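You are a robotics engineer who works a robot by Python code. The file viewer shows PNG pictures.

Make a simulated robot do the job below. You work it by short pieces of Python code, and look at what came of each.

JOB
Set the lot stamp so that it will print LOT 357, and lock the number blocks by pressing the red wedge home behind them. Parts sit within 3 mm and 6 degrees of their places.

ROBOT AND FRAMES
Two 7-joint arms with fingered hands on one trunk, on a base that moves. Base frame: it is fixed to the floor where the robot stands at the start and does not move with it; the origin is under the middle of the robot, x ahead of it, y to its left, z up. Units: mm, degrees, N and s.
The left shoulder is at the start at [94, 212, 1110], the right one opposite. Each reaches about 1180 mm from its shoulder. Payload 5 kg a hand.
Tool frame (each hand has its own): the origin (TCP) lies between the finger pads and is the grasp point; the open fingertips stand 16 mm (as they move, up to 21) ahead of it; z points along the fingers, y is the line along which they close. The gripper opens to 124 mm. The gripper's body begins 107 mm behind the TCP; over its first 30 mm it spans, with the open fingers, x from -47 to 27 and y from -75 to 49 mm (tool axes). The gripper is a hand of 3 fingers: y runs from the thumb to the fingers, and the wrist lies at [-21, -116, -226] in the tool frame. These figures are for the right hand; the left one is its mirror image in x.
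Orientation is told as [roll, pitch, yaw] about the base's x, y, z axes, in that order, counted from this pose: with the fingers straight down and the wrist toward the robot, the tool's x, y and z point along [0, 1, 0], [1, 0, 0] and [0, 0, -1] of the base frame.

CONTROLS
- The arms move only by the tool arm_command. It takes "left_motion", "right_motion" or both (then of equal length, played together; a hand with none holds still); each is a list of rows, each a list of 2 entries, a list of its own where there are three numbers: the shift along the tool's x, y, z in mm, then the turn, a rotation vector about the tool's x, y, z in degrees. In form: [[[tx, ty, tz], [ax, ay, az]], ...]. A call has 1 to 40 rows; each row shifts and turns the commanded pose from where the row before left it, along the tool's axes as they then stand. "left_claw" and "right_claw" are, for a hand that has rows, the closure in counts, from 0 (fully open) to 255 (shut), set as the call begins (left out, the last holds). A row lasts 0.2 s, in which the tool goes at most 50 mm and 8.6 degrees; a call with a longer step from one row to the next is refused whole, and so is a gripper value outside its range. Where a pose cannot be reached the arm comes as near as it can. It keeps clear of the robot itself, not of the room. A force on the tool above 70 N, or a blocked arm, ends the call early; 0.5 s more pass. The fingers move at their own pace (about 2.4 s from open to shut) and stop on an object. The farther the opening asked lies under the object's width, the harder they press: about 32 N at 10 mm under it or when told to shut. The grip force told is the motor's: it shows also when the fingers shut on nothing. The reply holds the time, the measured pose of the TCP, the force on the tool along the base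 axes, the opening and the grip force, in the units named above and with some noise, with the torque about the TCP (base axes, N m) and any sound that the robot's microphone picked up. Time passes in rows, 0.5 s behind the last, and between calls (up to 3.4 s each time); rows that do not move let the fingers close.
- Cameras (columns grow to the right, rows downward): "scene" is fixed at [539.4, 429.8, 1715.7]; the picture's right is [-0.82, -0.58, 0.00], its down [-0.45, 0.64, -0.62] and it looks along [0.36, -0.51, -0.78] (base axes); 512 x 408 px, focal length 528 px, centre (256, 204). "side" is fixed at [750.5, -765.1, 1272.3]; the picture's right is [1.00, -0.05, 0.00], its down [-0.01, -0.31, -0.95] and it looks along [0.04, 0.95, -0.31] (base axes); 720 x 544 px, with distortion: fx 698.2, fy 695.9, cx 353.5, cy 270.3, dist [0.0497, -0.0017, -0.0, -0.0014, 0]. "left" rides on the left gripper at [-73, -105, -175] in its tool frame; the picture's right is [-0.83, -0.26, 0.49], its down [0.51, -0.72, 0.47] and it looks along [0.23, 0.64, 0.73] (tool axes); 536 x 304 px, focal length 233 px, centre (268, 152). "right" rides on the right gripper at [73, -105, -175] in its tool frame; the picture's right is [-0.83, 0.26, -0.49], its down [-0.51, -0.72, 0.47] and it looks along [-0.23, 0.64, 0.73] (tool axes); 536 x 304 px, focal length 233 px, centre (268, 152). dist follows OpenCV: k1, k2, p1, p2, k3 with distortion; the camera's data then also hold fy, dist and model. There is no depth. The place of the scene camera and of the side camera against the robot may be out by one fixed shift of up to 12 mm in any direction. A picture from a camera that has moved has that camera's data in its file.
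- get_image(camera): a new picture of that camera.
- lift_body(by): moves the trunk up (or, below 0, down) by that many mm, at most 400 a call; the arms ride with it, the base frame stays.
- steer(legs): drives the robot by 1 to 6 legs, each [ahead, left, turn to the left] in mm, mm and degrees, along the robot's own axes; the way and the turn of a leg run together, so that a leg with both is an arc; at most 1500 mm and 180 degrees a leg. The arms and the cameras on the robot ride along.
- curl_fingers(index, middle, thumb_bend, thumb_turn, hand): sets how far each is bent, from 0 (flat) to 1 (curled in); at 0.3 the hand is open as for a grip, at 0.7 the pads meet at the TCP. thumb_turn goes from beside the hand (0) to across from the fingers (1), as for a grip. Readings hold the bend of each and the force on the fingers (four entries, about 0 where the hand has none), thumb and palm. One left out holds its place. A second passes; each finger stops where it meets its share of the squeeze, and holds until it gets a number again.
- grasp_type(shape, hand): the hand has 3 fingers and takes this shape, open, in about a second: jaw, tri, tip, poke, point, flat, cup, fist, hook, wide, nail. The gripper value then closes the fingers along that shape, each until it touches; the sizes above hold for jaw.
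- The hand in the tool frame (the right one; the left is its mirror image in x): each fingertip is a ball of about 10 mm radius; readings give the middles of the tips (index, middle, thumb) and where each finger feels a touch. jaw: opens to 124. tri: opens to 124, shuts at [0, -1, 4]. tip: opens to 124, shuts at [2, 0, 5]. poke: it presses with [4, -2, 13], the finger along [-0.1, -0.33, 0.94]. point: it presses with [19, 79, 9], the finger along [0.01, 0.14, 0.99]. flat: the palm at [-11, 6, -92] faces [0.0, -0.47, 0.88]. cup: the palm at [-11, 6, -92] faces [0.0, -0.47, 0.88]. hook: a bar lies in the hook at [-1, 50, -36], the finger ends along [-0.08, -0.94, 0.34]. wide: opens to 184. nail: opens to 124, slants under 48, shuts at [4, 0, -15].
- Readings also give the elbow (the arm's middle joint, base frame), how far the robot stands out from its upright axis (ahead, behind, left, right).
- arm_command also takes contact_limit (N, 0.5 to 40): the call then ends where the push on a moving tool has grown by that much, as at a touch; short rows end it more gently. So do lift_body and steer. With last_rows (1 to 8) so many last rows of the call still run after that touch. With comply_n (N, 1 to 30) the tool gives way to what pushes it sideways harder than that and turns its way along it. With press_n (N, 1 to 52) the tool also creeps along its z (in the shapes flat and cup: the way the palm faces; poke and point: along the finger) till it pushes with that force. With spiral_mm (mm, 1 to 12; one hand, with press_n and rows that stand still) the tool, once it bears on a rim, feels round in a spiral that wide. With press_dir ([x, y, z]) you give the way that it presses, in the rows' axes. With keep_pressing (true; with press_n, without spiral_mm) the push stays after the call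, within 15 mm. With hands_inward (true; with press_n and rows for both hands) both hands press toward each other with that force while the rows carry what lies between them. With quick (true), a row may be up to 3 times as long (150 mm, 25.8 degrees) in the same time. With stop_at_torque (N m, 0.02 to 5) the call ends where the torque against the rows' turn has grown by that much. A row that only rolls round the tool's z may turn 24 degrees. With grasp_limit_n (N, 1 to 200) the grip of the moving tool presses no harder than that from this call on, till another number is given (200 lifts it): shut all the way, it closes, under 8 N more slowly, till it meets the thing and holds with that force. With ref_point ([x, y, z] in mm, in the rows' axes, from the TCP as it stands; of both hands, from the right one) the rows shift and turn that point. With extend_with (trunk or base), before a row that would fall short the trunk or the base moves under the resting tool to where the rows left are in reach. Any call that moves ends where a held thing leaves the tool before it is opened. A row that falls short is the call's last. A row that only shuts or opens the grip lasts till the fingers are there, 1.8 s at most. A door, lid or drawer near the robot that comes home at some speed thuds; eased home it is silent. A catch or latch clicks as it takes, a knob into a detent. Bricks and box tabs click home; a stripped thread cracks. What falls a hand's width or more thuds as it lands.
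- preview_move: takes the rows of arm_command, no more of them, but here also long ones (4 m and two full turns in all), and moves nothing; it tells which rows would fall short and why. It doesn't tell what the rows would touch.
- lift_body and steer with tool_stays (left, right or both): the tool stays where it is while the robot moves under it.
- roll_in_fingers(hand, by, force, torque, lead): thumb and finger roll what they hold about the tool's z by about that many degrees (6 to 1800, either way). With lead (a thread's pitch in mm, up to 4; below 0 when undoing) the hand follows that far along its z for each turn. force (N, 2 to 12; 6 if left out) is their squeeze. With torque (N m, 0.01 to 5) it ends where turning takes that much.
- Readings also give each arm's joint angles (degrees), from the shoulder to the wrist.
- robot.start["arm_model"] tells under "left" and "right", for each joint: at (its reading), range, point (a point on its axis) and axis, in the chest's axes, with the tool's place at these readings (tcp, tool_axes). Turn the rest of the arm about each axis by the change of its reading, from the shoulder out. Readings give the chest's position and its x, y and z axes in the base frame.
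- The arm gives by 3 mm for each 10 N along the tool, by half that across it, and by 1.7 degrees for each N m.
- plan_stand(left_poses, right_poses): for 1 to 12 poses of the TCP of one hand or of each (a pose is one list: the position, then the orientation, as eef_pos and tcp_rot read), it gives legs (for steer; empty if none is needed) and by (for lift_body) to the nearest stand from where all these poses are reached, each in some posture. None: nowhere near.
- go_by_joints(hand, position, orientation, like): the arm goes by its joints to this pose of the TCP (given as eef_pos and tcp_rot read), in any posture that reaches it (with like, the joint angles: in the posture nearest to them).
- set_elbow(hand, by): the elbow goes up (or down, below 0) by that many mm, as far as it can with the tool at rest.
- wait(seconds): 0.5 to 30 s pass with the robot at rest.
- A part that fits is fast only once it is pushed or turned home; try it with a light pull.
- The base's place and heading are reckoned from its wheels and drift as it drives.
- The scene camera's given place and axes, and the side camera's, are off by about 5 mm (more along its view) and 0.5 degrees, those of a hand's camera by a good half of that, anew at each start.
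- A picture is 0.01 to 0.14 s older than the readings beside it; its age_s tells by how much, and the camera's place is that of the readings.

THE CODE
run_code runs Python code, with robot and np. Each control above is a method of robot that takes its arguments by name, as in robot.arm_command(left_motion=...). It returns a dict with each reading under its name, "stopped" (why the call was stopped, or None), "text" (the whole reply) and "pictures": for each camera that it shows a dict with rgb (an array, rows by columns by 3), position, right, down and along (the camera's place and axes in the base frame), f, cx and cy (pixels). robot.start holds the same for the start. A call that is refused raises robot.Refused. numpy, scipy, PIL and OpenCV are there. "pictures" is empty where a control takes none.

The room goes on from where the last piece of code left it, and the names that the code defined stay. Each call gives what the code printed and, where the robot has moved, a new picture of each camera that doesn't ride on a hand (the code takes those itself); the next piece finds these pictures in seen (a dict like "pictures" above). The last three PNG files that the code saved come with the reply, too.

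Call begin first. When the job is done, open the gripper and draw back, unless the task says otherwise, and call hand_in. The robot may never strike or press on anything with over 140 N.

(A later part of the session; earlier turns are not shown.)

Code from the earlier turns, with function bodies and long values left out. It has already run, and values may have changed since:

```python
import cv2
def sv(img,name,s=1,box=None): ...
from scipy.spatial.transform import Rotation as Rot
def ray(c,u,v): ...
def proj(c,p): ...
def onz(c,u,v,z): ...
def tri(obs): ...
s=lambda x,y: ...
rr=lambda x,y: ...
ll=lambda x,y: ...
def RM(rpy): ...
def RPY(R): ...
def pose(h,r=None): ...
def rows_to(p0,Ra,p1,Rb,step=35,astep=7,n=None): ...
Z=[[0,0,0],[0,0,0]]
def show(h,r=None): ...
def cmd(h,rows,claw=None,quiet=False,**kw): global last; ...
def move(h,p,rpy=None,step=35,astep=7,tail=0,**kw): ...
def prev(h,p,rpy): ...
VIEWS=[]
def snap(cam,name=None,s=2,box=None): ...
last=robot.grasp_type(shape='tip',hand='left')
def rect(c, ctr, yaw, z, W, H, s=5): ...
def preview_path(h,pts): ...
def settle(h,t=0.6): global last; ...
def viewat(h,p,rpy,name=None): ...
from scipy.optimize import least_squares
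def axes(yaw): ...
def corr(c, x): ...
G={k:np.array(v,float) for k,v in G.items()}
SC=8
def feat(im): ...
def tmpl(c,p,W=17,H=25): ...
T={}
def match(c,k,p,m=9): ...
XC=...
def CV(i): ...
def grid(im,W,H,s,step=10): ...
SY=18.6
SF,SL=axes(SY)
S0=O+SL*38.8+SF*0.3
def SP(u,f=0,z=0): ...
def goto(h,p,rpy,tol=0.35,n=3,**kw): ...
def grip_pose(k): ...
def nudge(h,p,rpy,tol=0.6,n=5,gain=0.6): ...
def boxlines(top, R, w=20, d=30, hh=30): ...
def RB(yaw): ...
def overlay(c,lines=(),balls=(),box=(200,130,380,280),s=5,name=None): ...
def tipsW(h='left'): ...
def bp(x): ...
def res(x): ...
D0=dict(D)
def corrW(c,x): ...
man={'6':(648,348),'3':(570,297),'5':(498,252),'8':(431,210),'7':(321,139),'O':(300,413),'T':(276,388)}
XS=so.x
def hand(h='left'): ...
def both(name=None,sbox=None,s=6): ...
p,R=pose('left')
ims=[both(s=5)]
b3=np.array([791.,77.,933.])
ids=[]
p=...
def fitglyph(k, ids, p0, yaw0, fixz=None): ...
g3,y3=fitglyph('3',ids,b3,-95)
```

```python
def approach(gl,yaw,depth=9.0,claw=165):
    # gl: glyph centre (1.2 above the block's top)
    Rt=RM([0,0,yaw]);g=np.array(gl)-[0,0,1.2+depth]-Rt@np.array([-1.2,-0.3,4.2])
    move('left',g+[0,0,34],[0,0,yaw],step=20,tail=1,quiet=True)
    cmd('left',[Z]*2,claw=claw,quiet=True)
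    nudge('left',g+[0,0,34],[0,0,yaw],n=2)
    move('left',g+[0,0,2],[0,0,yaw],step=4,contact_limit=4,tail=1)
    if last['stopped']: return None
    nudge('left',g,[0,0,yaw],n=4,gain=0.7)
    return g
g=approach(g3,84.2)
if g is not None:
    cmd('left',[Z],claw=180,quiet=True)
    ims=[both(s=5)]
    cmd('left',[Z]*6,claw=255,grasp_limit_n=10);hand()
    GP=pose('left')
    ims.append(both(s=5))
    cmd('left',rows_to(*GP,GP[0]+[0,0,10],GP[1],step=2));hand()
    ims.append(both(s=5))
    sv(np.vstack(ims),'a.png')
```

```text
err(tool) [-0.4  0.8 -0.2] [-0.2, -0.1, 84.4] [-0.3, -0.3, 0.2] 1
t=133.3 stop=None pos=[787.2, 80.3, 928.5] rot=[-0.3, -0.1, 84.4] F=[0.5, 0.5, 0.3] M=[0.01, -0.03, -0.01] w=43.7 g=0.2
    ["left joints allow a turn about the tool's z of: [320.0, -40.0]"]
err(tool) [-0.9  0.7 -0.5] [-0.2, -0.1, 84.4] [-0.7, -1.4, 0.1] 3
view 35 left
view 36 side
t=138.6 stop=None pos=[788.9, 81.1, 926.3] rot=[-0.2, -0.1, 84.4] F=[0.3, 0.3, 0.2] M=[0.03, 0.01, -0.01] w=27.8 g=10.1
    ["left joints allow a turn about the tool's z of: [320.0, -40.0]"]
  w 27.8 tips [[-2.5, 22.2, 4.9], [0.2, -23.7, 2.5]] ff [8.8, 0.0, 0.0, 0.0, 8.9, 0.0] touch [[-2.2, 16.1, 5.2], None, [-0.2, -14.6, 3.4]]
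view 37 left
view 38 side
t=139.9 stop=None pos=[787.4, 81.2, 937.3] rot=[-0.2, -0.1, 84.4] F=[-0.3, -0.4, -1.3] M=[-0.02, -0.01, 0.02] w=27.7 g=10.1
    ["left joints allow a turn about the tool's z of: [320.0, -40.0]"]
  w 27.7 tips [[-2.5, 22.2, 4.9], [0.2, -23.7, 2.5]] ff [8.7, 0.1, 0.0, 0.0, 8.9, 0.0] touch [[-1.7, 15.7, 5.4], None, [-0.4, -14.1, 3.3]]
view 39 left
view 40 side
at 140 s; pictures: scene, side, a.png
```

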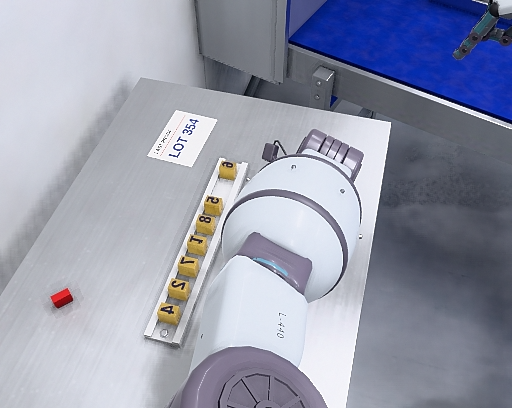

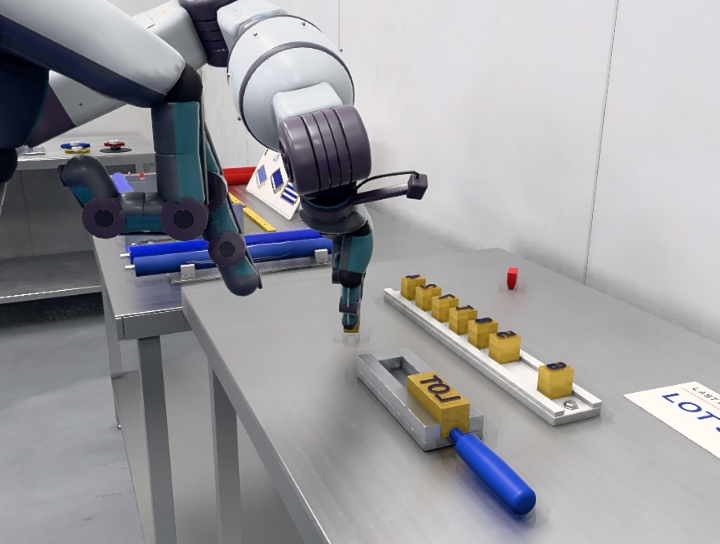

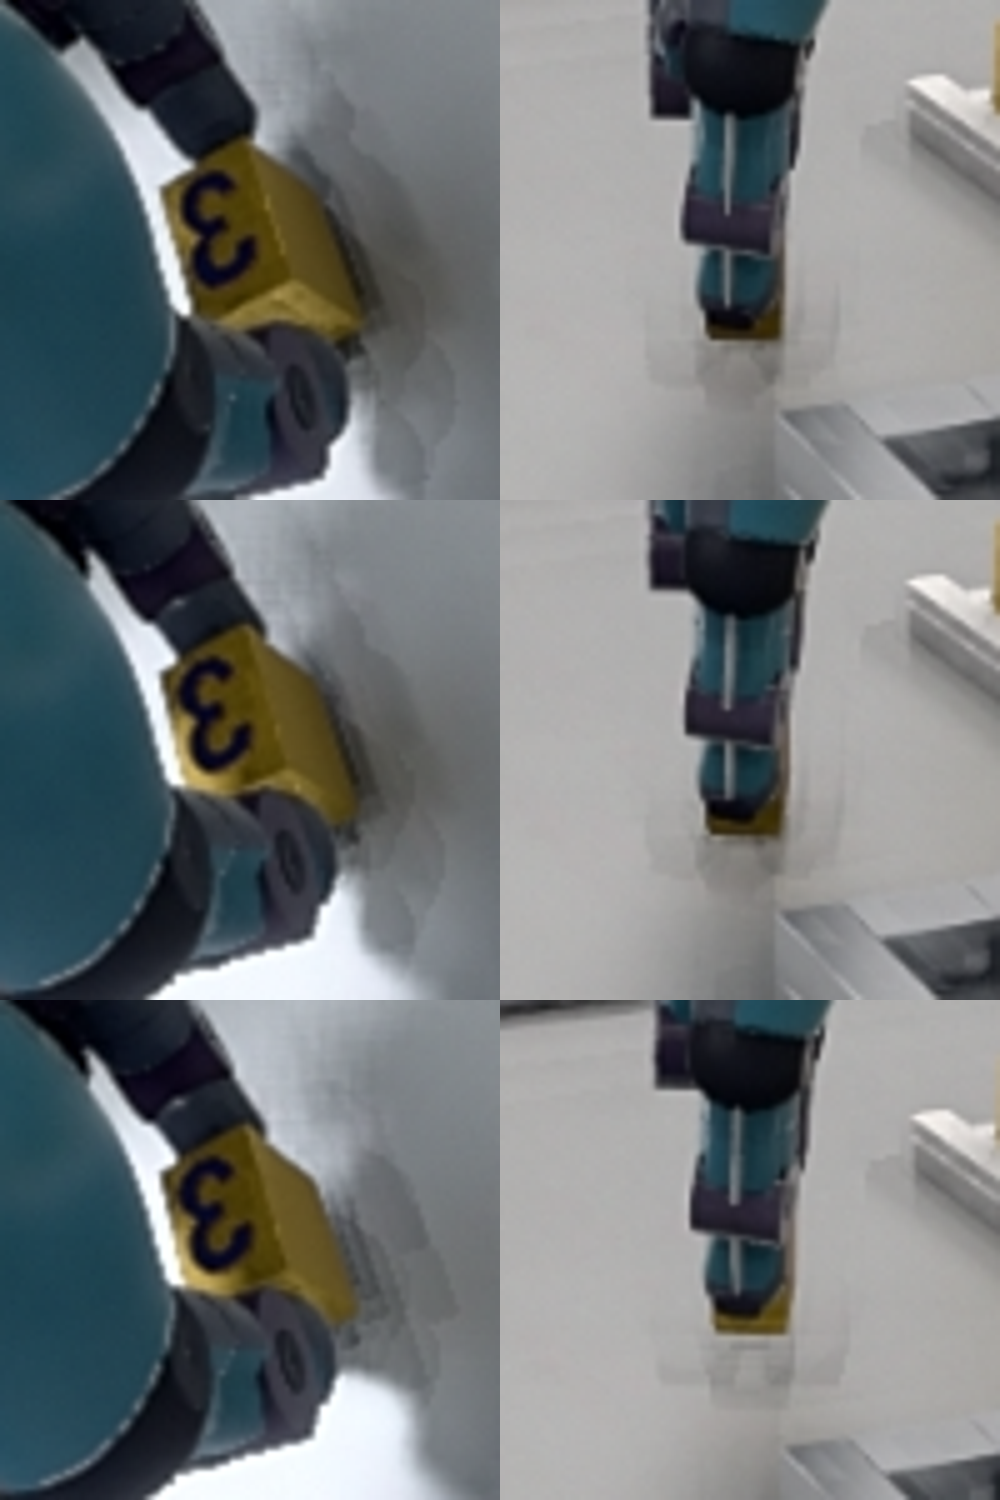

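```python
RIM=927.0;TOP=944.1
def slotlines():
    c=[SP(0,15.6,RIM),SP(75.8,15.6,RIM),SP(75.8,-15.6,RIM),SP(0,-15.6,RIM)]
    return [(c[i],c[(i+1)%4]) for i in range(3)]+boxlines(SP(-36.3,0,TOP),RB(SY),w=72.6,d=30.6,hh=17.1)[:4]
move('left',pose('left')[0]+[0,0,50],None,step=8,quiet=True)
move('left',SP(24,0,990),[0,0,SY],step=15,astep=5,tail=1);hand()
move('left',SP(22,0,961),[0,0,SY],step=5,tail=1)
nudge('left',SP(22,0,961),[0,0,SY],n=3);hand()
settle('left')
def held(off):
    p,R=pose('left');return p+R@np.array(off),R@np.diag([-1,1,-1.])
OFF=[-1.8,0.6,-4.8]
def look(name='a.png',extra=(),s=7):
    c=corr(snap('left'),XC);cs=corrW(snap('side'),XS)
    u,v=proj(cs,pose('left')[0]-[0,0,15])[0].astype(int)
    L=slotlines()+list(extra)
    b1=(225,140,365,260);b2=(u-45,v-45,u+55,v+75)
    sv(np.vstack([np.hstack([overlay(c,L,box=b1,s=s),overlay(cs,L,box=b2,s=s)]),np.hstack([overlay(c,box=b1,s=s),overlay(cs,box=b2,s=s)])]),name)
    return c,cs
c,cs=look(extra=boxlines(*held(OFF),hh=32),s=6)
```

```text
t=145.1 stop=None pos=[844.2, -98.1, 991.8] rot=[0.3, 0.1, 18.3] F=[0.5, 0.5, -1.0] M=[0.0, -0.05, -0.02] w=24.8 g=10.2
    ["left joints allow a turn about the tool's z of: [240.0, -110.0]"]
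  w 24.8 tips [[-2.4, 22.5, 5.4], [-0.8, -21.5, 4.3]] ff [8.1, 0.0, 0.1, 0.0, 8.0, 0.1] touch [[-2.2, 16.2, 4.3], None, [-0.3, -14.3, 4.0]]
t=146.9 stop=None pos=[843.9, -97.7, 962.0] rot=[0.2, 0.1, 18.3] F=[-1.0, 0.0, -1.6] M=[0.0, -0.01, 0.02] w=26.2 g=9.6
    ["left joints allow a turn about the tool's z of: [250.0, -110.0]"]
err(tool) [-0.3  0.6  0.1] [-0.3, -0.1, 19.0] [-0.3, 0.3, -1.6] 1
  w 26.2 tips [[-2.4, 22.5, 5.4], [0.0, -22.6, 3.6]] ff [8.2, 0.0, 0.0, 0.0, 8.2, 0.0] touch [[-1.8, 16.1, 4.9], None, [0.5, -13.9, 5.1]]
view 41 left
view 42 side
at 148 s; pictures: scene, side, a.png
```

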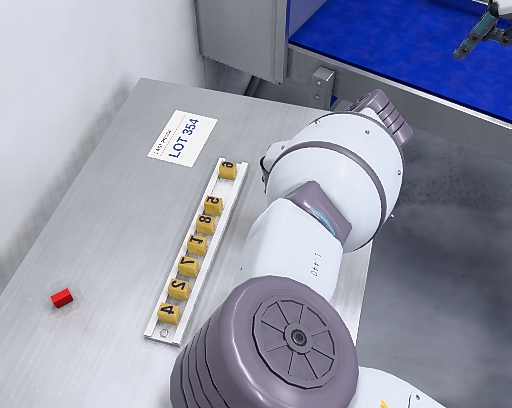

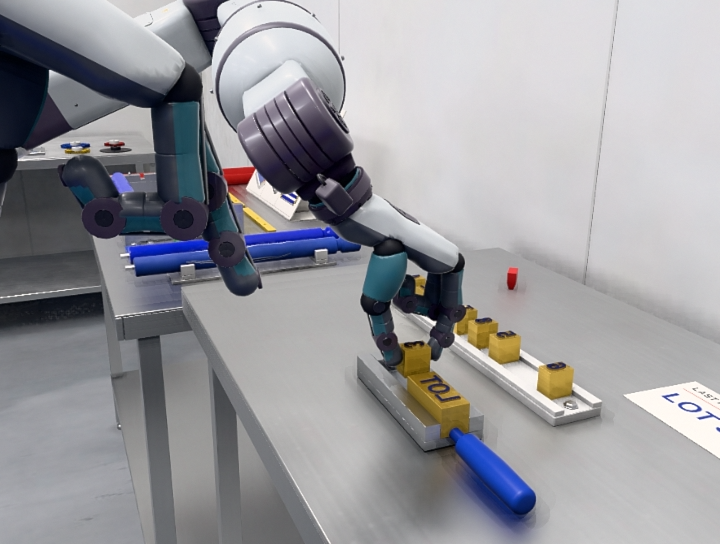

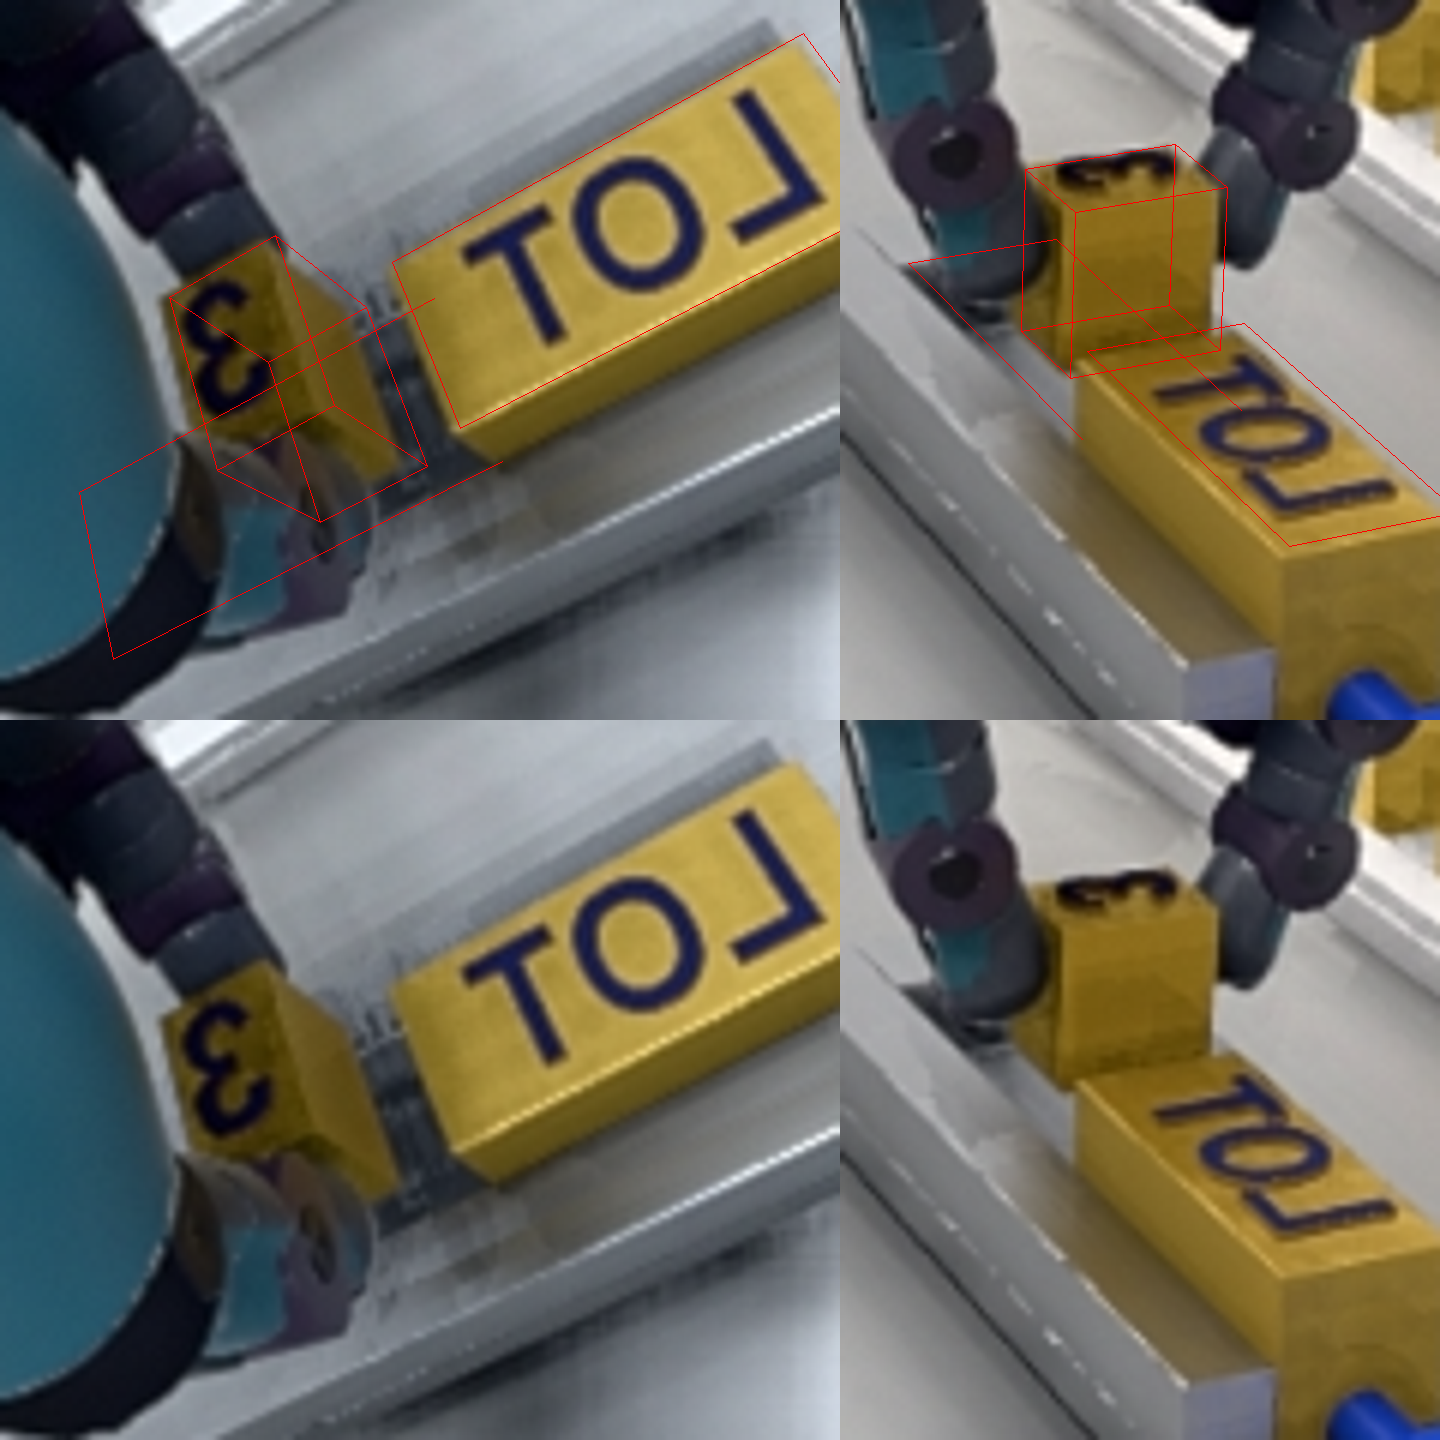

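```python
u,v=proj(cs,pose('left')[0]-[0,0,15])[0].astype(int)
sp=lambda x,y,s=6:np.array([(x-140*s)/s+u-45,y/s+v-45])
lp=lambda x,y,s=6:np.array([x/s+225,y/s+140])
# side camera: refit with the LOT block's corners and the rack glyphs
lot={(0,-15.3):sp(1077,361),(72.6,-15.3):sp(1281,557),(0,15.3):sp(1234,333)}
man2={k:v for k,v in man.items() if k in '6587'}
def rs(x):
    cc=corrW(D0,x)
    r=[(proj(cc,G[k])[0]-(np.array(w)/3+[340,250]))/1.0 for k,w in man2.items()]
    r+=[(proj(cc,SP(-a,b,TOP))[0]-w)/.3 for (a,b),w in lot.items()]
    return np.r_[np.ravel(r),x[:3]/10,x[3:]/.5]
so=least_squares(rs,XS);XS=so.x;print(XS,so.fun)
cs=corrW(VIEWS[42],XS)
def fitblock(obs,t0,R_0,dims=(20,30,32)):
    def bp(x): return t0+x[:3],R_0@Rot.from_rotvec(np.radians(x[3:])).as_matrix()
    def rs(x):
        t,R=bp(x);return np.r_[np.ravel([proj(cc,t+R@(np.array([a/2,b/2,-e])*dims))[0]-uv for cc,(a,b,e),uv in obs]),x[3:]/20]
    so=least_squares(rs,np.zeros(6));t,R=bp(so.x);print('res',so.fun[:-3])
    report(t,R,dims);return t,R
def st(P): d=P-S0;return np.array([d@SL,d@SF,d[2]])
def report(t,R,dims=(20,30,32)):
    print('top',st(t),'bottom',st(t-R[:,2]*dims[2]),'rot vs slot (about along, across, up)',np.degrees(Rot.from_matrix(RB(SY).T@R).as_rotvec()))
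    p,Rt=pose('left');print('top in tool',Rt.T@(t-p),'tcp',st(p))
t,R=fitblock([(c,(-1,1,0),lp(163,298)),(c,(1,1,0),lp(267,241)),(c,(1,-1,0),lp(322,418)),(c,(1,-1,1),lp(400,472)),
 (cs,(1,-1,0),sp(1060,200)),(cs,(1,1,0),sp(1217,178)),(cs,(1,-1,1),sp(1055,370)),(cs,(-1,1,0),sp(1176,146))],*held(OFF))
c,cs=look(extra=boxlines(t,R,hh=32),s=6)
```

```text
[-1.3 -5.7 -1.  -0.2  0.1 -0.3] [ 0.4 -0.2 -0.2  0.2  0.2  0.4 -0.8  0.4 -0.1  0.1 -0.7  0.4  0.9 -0.7
 -0.1 -0.6 -0.1 -0.3  0.2 -0.7]
res [-0.8 -1.3 -0.  -0.9 -1.4 -0.8  1.2  0.2 -0.8  1.2 -0.4  1.1 -0.6  0.7
 -1.2 -1. ]
top [ 21.7   1.7 967.4] bottom [ 21.9   1.8 935.4] rot vs slot (about along, across, up) [ 0.2  0.3 -3.5]
top in tool [-0.1  1.  -6.4] tcp [ 21.8   0.7 961. ]
view 43 left
view 44 side
at 148 s; pictures: a.png
```

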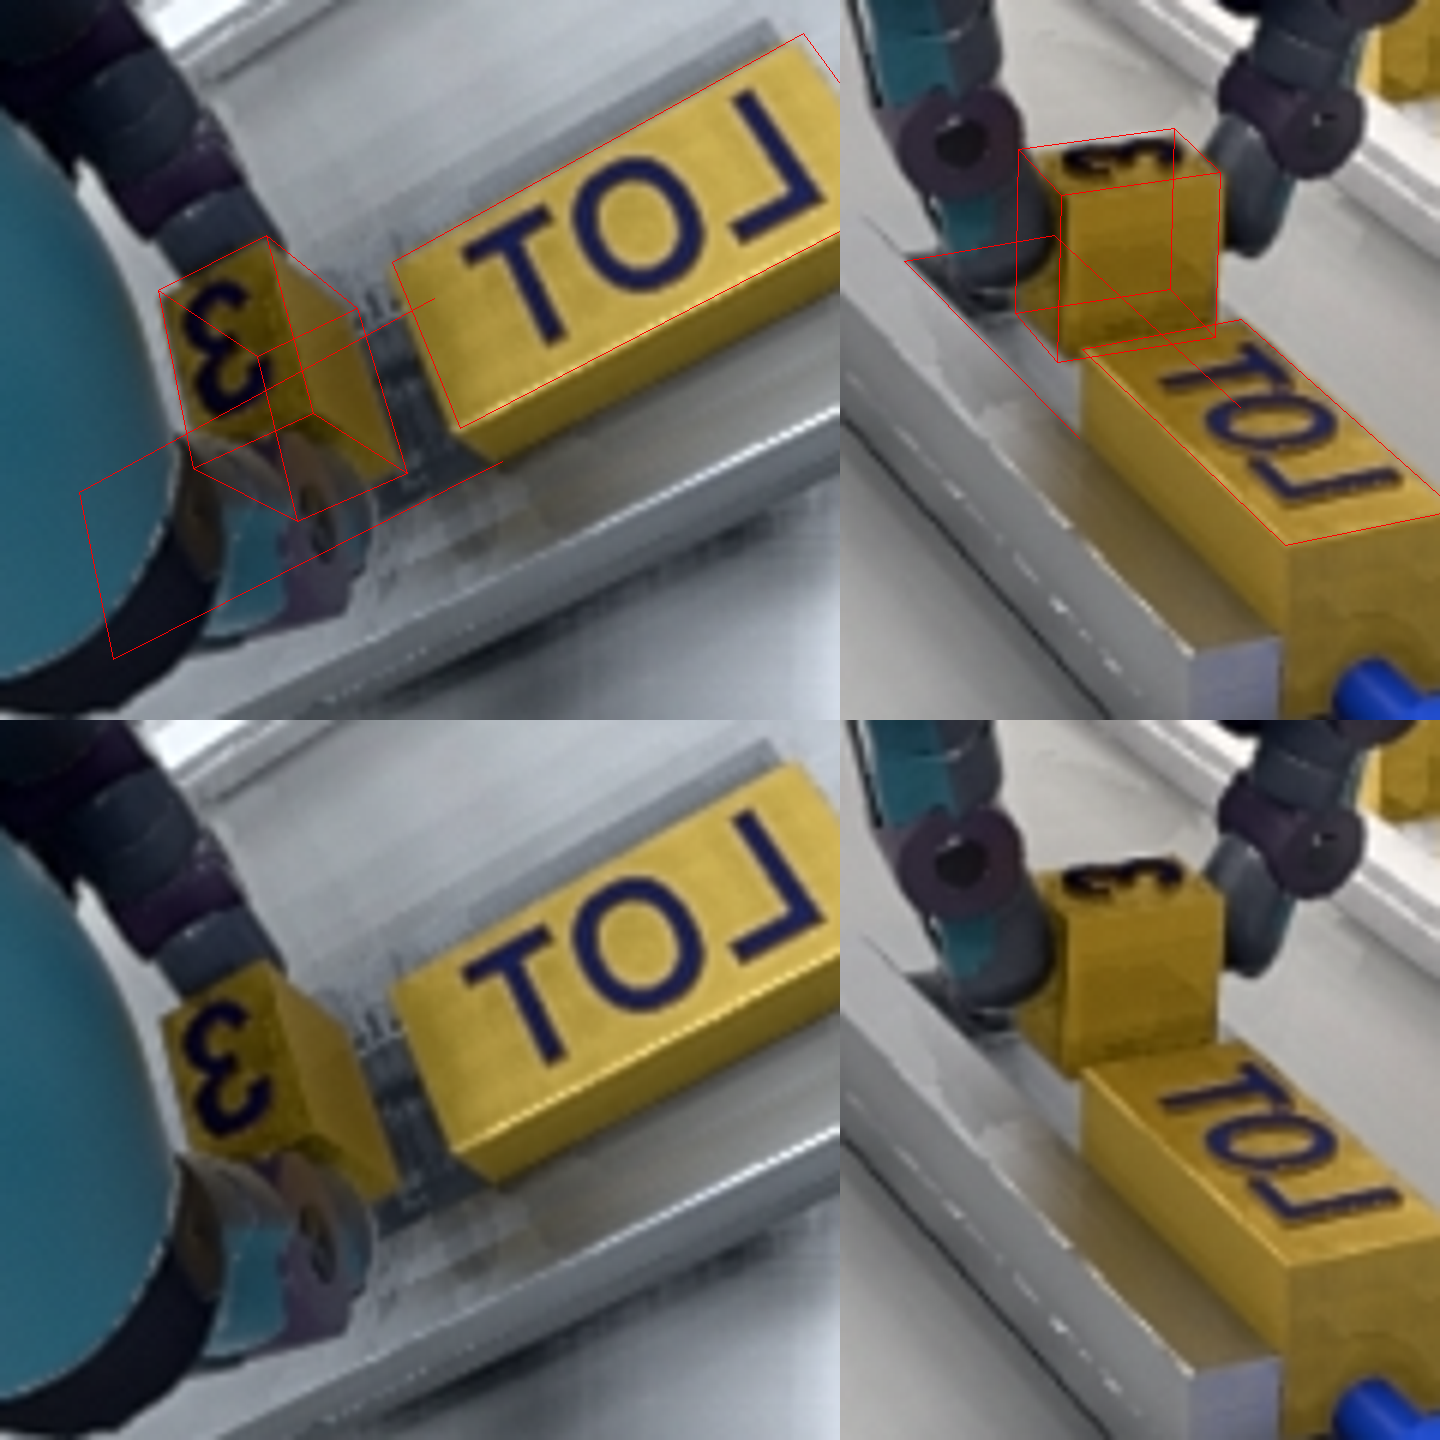

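```python
from scipy.ndimage import map_coordinates
EDG=[((1,1,0),(1,-1,0),'+x','+z'),((1,-1,0),(-1,-1,0),'-y','+z'),((-1,-1,0),(-1,1,0),'-x','+z'),((-1,1,0),(1,1,0),'+y','+z'),
     ((1,1,1),(1,-1,1),'+x','-z'),((1,-1,1),(-1,-1,1),'-y','-z'),((-1,-1,1),(-1,1,1),'-x','-z'),((-1,1,1),(1,1,1),'+y','-z'),
     ((1,1,0),(1,1,1),'+x','+y'),((1,-1,0),(1,-1,1),'+x','-y'),((-1,-1,0),(-1,-1,1),'-x','-y'),((-1,1,0),(-1,1,1),'-x','+y')]
def nrm(s): 
    n=np.zeros(3);n['xyz'.index(s[1])]=1 if s[0]=='+' else -1;return n
def edgepts(c,t,R,dims,rng=2.5,skip=None):
    im=c['rgb'].astype(float);Y=(im[...,0]+im[...,1])/2-im[...,2];Lm=im.mean(2)
    out=[];dims=np.array(dims,float)
    cen=proj(c,t-R[:,2]*dims[2]/2)[0]
    for a,b,f1,f2 in EDG:
        A=np.array([a[0]/2,a[1]/2,-a[2]])*dims;B=np.array([b[0]/2,b[1]/2,-b[2]])*dims
        vd=c['position']-(t+R@A);v1=(R@nrm(f1))@vd>0;v2=(R@nrm(f2))@vd>0
        if not(v1 or v2): continue
        ua,ub=proj(c,[t+R@A,t+R@B]);Lg=np.linalg.norm(ub-ua)
        if Lg<6: continue
        d=(ub-ua)/Lg;n=np.array([-d[1],d[0]])
        if n@((ua+ub)/2-cen)<0:n=-n
        for s in np.arange(2,Lg-1.9,1.5)/Lg:
            P=A+(B-A)*s;uv=proj(c,t+R@P)[0]
            if skip and skip(c,t+R@P): continue
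            ks=np.arange(-rng-1.5,rng+1.51,.25)
            def prof(I): return np.mean([map_coordinates(I,[uv[1]-.5+ks*n[1]+e*d[1],uv[0]-.5+ks*n[0]+e*d[0]],order=1) for e in(-.7,0,.7)],0)
            y=prof(Y)
            if y[:4].mean()<30: continue
            if v1 and v2:
                if y[-4:].mean()<30: continue
                g=np.abs(np.gradient(np.convolve(prof(Lm),np.ones(5)/5,'same')));th=1.5;w=.5
            else:
                if y[-4:].mean()>0.5*y[:4].mean(): continue
                g=-np.gradient(np.convolve(y,np.ones(5)/5,'same'));th=2;w=1
            g[:5]=0;g[-5:]=0;j=np.argmax(g)
            if g[j]<th: continue
            sl=slice(max(j-4,0),j+5);gg=np.clip(g[sl],0,None);k=(ks[sl]*gg).sum()/gg.sum()
            out.append((P,uv+k*n,n,w))
    return out
def shiftcam(c,duv):
    d=dict(c);d['cx']=c['cx']+duv[0];d['cy']=c['cy']+duv[1];return d
LOTD=(72.6,30.6,17.1)
def onLOT(c):
    t=SP(-36.3,0,TOP);R=RB(SY)
    for it in range(3):
        E=edgepts(c,t,R,LOTD,skip=lambda c,P:hidden(c,P))
        so=least_squares(lambda x:[w*n@(proj(c,t+R@P)[0]+x-uv) for P,uv,n,w in E],[0,0],loss='cauchy',f_scale=.4)
        c=shiftcam(c,so.x)
    return c
def hidden(c,P):
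    # behind the thumb?
    p,R=pose('left');tp=np.array(last['left_fingertips'])[2]
    d=P-c['position'];L=np.linalg.norm(d);d/=L
    for off,r in (([0,0,0],10),([0,-4,-10],11),([0,-8,-19],14),([0,-11,-32],12),([0,-14,-48],14)):
        q=p+R@(tp+off)-c['position'];s=q@d
        if s<L and np.linalg.norm(q-s*d)<r: return True
    return False
def edgefit(cams,t,R,dims=(20,30,32),prior=(3,3,3,5,5,5)):
    t0,R_0=t,R;x=np.zeros(6)
    def bp(x): return t0+x[:3],R_0@Rot.from_rotvec(np.radians(x[3:])).as_matrix()
    for rng in (2.5,2,1.5,1.5):
        E=[(c,e) for c in cams for e in edgepts(c,*bp(x),dims,rng,skip=hidden)]
        def rs(x):
            t,R=bp(x);return np.r_[[w*n@(proj(c,t+R@P)[0]-uv) for c,(P,uv,n,w) in E],x/prior*.3]
        so=least_squares(rs,x,loss='cauchy',f_scale=.4);x=so.x
    print(len(E),'pts, median res',np.median(np.abs(so.fun[:-6])).round(2));t,R=bp(x);report(t,R,dims)
    return t,R,E
def measure(t,R,name='a.png',dims=(20,30,32)):
    c=corr(snap('left'),XC);cs=corrW(snap('side'),XS)
    c2=onLOT(c);cs2=onLOT(cs);print('shift',np.array([c2['cx']-c['cx'],c2['cy']-c['cy'],cs2['cx']-cs['cx'],cs2['cy']-cs['cy']]))
    t,R,E=edgefit([c2,cs2],t,R,dims)
    u,v=proj(cs,pose('left')[0]-[0,0,15])[0].astype(int)
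    ims=[]
    for cc,b in((c2,(235,160,335,260)),(cs2,(u-45,v-40,u+55,v+60))):
        im=overlay(cc,slotlines()+boxlines(t,R,*dims),box=b,s=7).copy()
        for c_,e in E:
            if c_ is cc: cv2.circle(im,tuple(((e[1]-b[:2])*7).astype(int).tolist()),2,(0,255,0),-1)
        ims.append(im)
    sv(np.hstack(ims),name);return t,R
t,R=measure(t,R)
```

```text
view 45 left
view 46 side
shift [-1.4  0.8  0.3 -0.1]
116 pts, median res 0.14
top [ 20.8   1.7 966.6] bottom [ 21.7   1.7 934.6] rot vs slot (about along, across, up) [-0.1  1.5 -1.4]
top in tool [-1.   1.1 -5.6] tcp [ 21.8   0.7 961. ]
at 148 s; pictures: a.png
```

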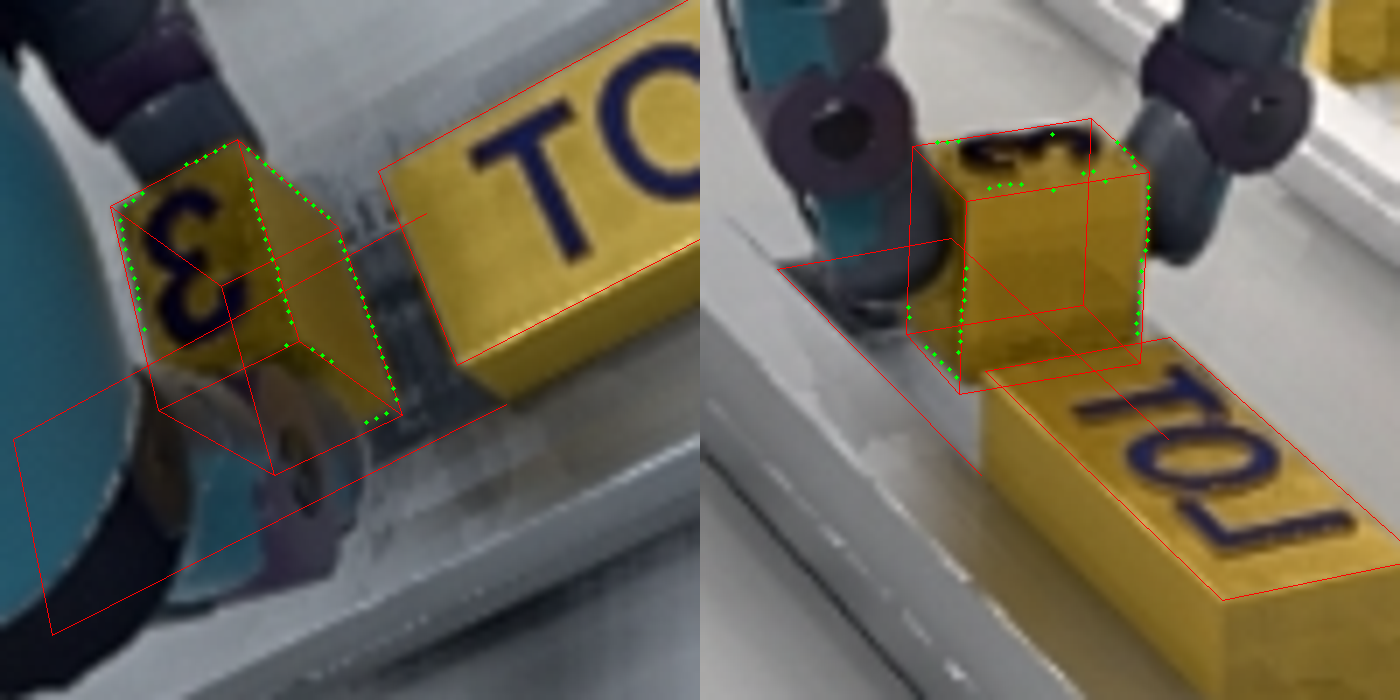

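```python
def intool(t,R):
    p,Rt=pose('left');return Rt.T@(t-p),Rt.T@R
def fromtool(a):
    p,Rt=pose('left');return p+Rt@a[0],Rt@a[1]
def rel(du=0,df=0,dz=0,dyaw=0,n=1,tail=1,**kw):
    p,Rt=pose('left');Rb=Rot.from_euler('z',dyaw,degrees=True).as_matrix()@Rt
    return cmd('left',rows_to(p,Rt,p+SL*du+SF*df+[0,0,dz],Rb,n=n)+[Z]*tail,**kw)
H=intool(t,R)
rel(du=-4,df=-1.7,dz=-4.5,dyaw=1.2,n=3);hand()
t,R=measure(*fromtool(H));H=intool(t,R)
```

```text
t=148.9 stop=None pos=[844.0, -102.4, 957.4] rot=[0.1, -0.1, 20.0] F=[-0.1, 0.7, -0.7] M=[-0.01, 0.01, -0.02] w=26.2 g=10.6
    ["left joints allow a turn about the tool's z of: [250.0, -110.0]"]
  w 26.2 tips [[-2.4, 22.5, 5.4], [0.0, -22.6, 3.6]] ff [8.2, 0.0, 0.0, 0.1, 8.2, 0.1] touch [[-1.8, 16.7, 5.0], None, [0.5, -13.1, 3.9]]
view 47 left
view 48 side
shift [ 0.3 -0.4  0.3 -0. ]
115 pts, median res 0.2
top [ 17.7  -0.4 961.9] bottom [ 18.9   0.2 930. ] rot vs slot (about along, across, up) [ 1.   2.1 -0.4]
top in tool [-1.2  1.8 -4.5] tcp [ 18.9  -2.2 957.4]
at 149 s; pictures: scene, side, a.png
```

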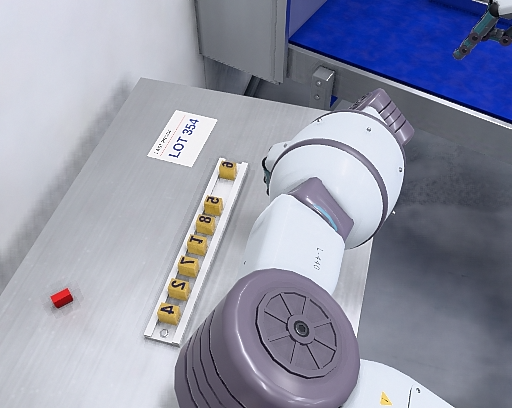

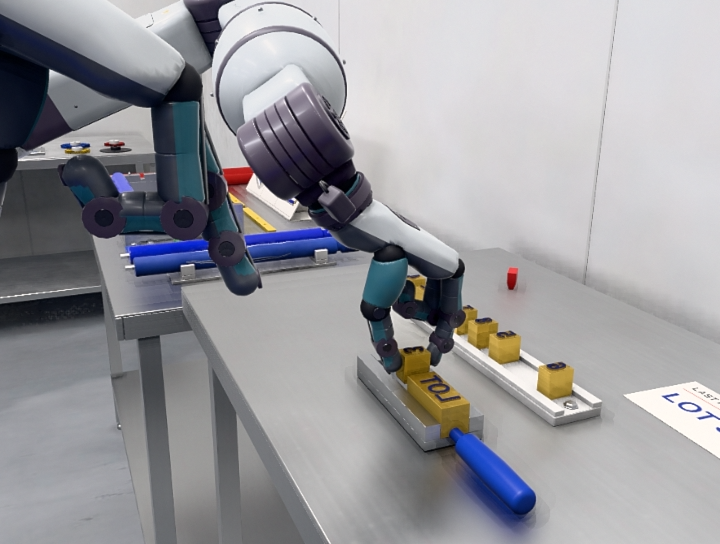

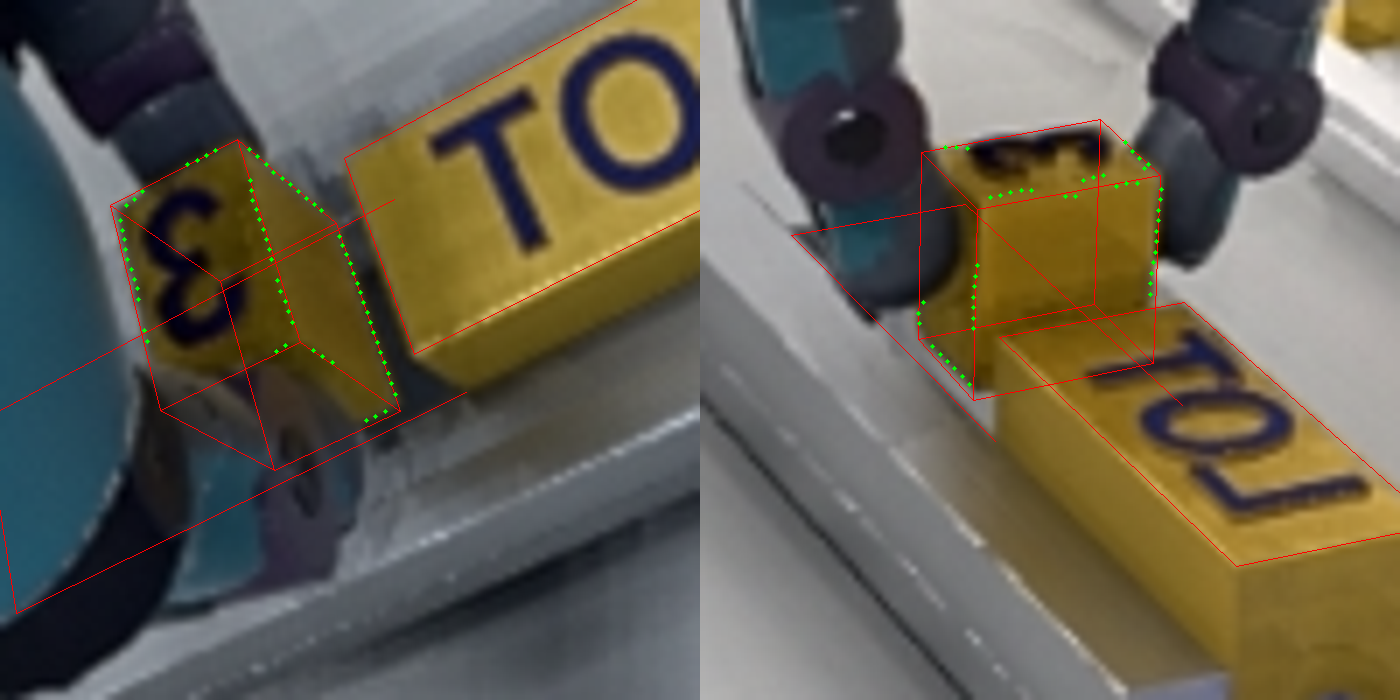

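```python
rel(dz=-9,n=12,contact_limit=3);hand()
t,R=measure(*fromtool(H));H=intool(t,R)
```

```text
t=151.7 stop=None pos=[844.8, -103.9, 949.0] rot=[0.1, -0.1, 20.0] F=[0.8, -0.3, -1.0] M=[0.01, 0.01, 0.04] w=26.3 g=9.7
    ["left joints allow a turn about the tool's z of: [250.0, -110.0]"]
  w 26.3 tips [[-2.4, 22.5, 5.4], [0.0, -22.6, 3.6]] ff [8.4, 0.1, 0.1, 0.0, 8.2, 0.1] touch [[-2.0, 15.4, 5.0], None, [0.2, -14.6, 4.5]]
view 49 left
view 50 side
shift [-0.6 -0.1  0.4 -0.2]
103 pts, median res 0.4
top [ 15.7  -1.6 954.5] bottom [ 17.4   2.9 922.9] rot vs slot (about along, across, up) [ 8.1  3.1 -1.2]
top in tool [-1.5  0.2 -5.5] tcp [ 17.2  -1.9 949. ]
at 152 s; pictures: scene, side, a.png
```

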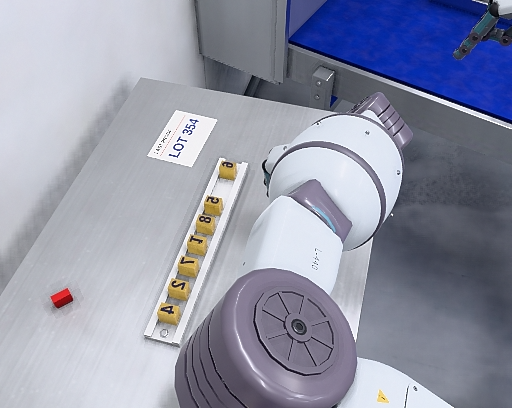

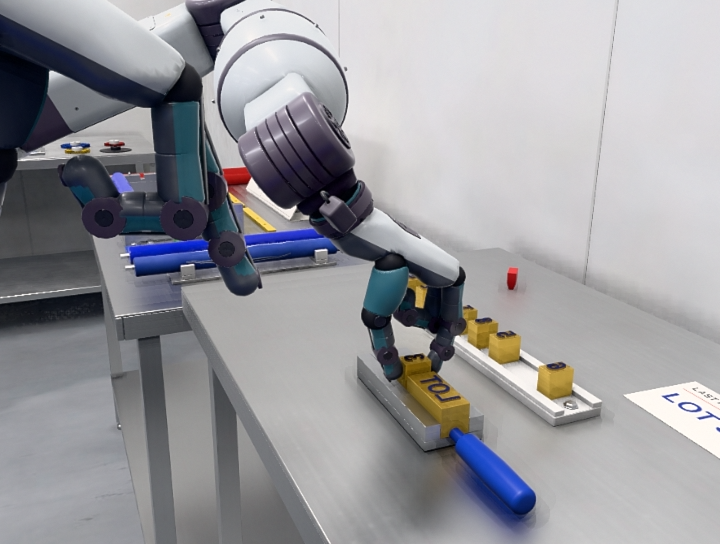

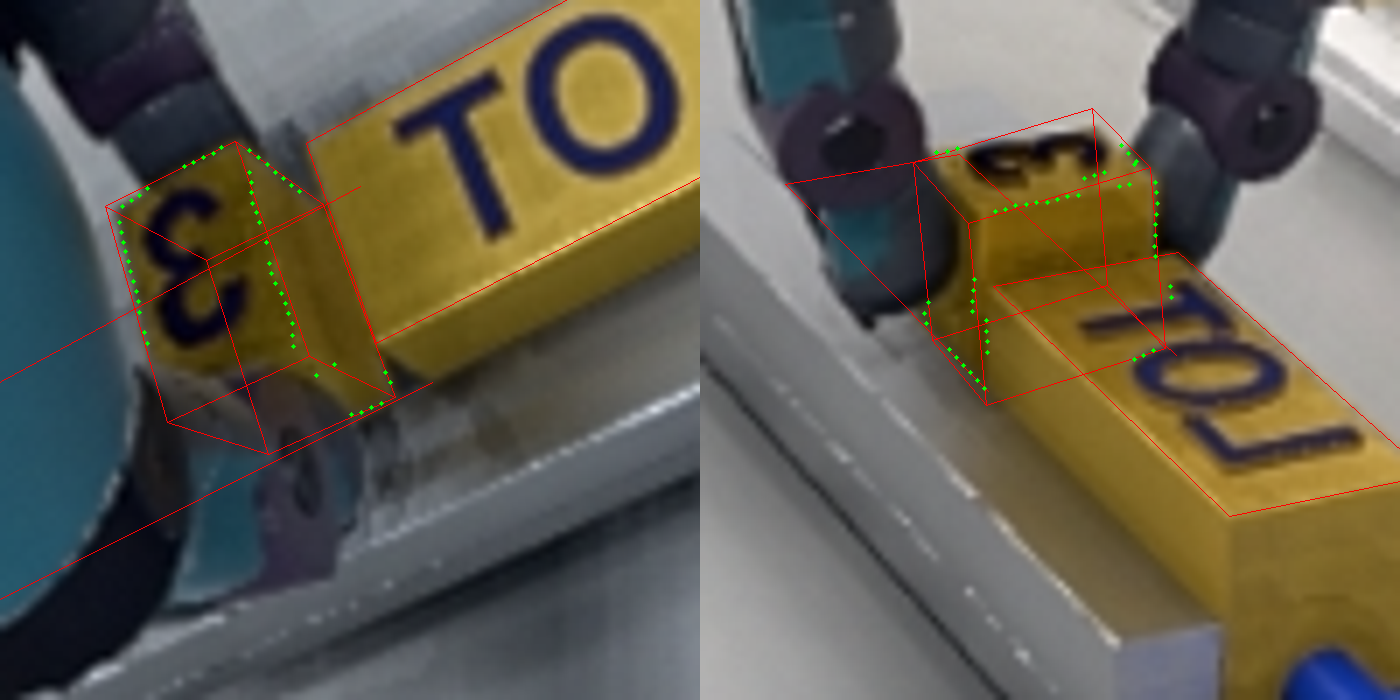

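```python
rel(dz=-3,n=4,contact_limit=3);hand()
rel(du=-8,n=10,contact_limit=2.5);hand()
print(st(pose('left')[0]))
c,cs=look(s=6)
```

```text
t=153.0 stop=None pos=[845.6, -104.0, 945.3] rot=[0.1, -0.1, 20.0] F=[0.6, 0.5, -0.4] M=[0.0, 0.05, 0.03] w=26.3 g=10.1
    ["left joints allow a turn about the tool's z of: [250.0, -110.0]"]
  w 26.3 tips [[-2.4, 22.5, 5.4], [0.0, -22.6, 3.6]] ff [8.7, 0.0, 0.1, 0.0, 8.2, 0.0] touch [[-2.3, 15.8, 5.4], None, [0.5, -13.8, 4.6]]
t=156.1 stop=stopped in row 11 (left hand): the force on the tool changed by as much as was asked; the commanded pose now lies on the row's line, as far along as the tool got pos=[847.6, -108.3, 944.1] rot=[0.1, -0.1, 20.0] F=[0.4, 1.6, -2.2] M=[0.01, 0.01, 0.03] w=27.2 g=10.1
    ["left joints allow a turn about the tool's z of: [250.0, -110.0]", "stopped in row 11 (left hand): the force on the tool changed by as much as was asked; the commanded pose now lies on the row's line, as far along as the tool got"]
  w 27.2 tips [[-2.4, 22.5, 5.4], [0.0, -22.6, 3.6]] ff [8.6, 0.0, 0.0, 0.0, 8.4, 0.1] touch [[-1.9, 16.3, 5.3], None, [0.0, -13.6, 3.2]]
[ 12.1  -0.7 944.1]
view 51 left
view 52 side
at 156 s; pictures: scene, side, a.png
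```

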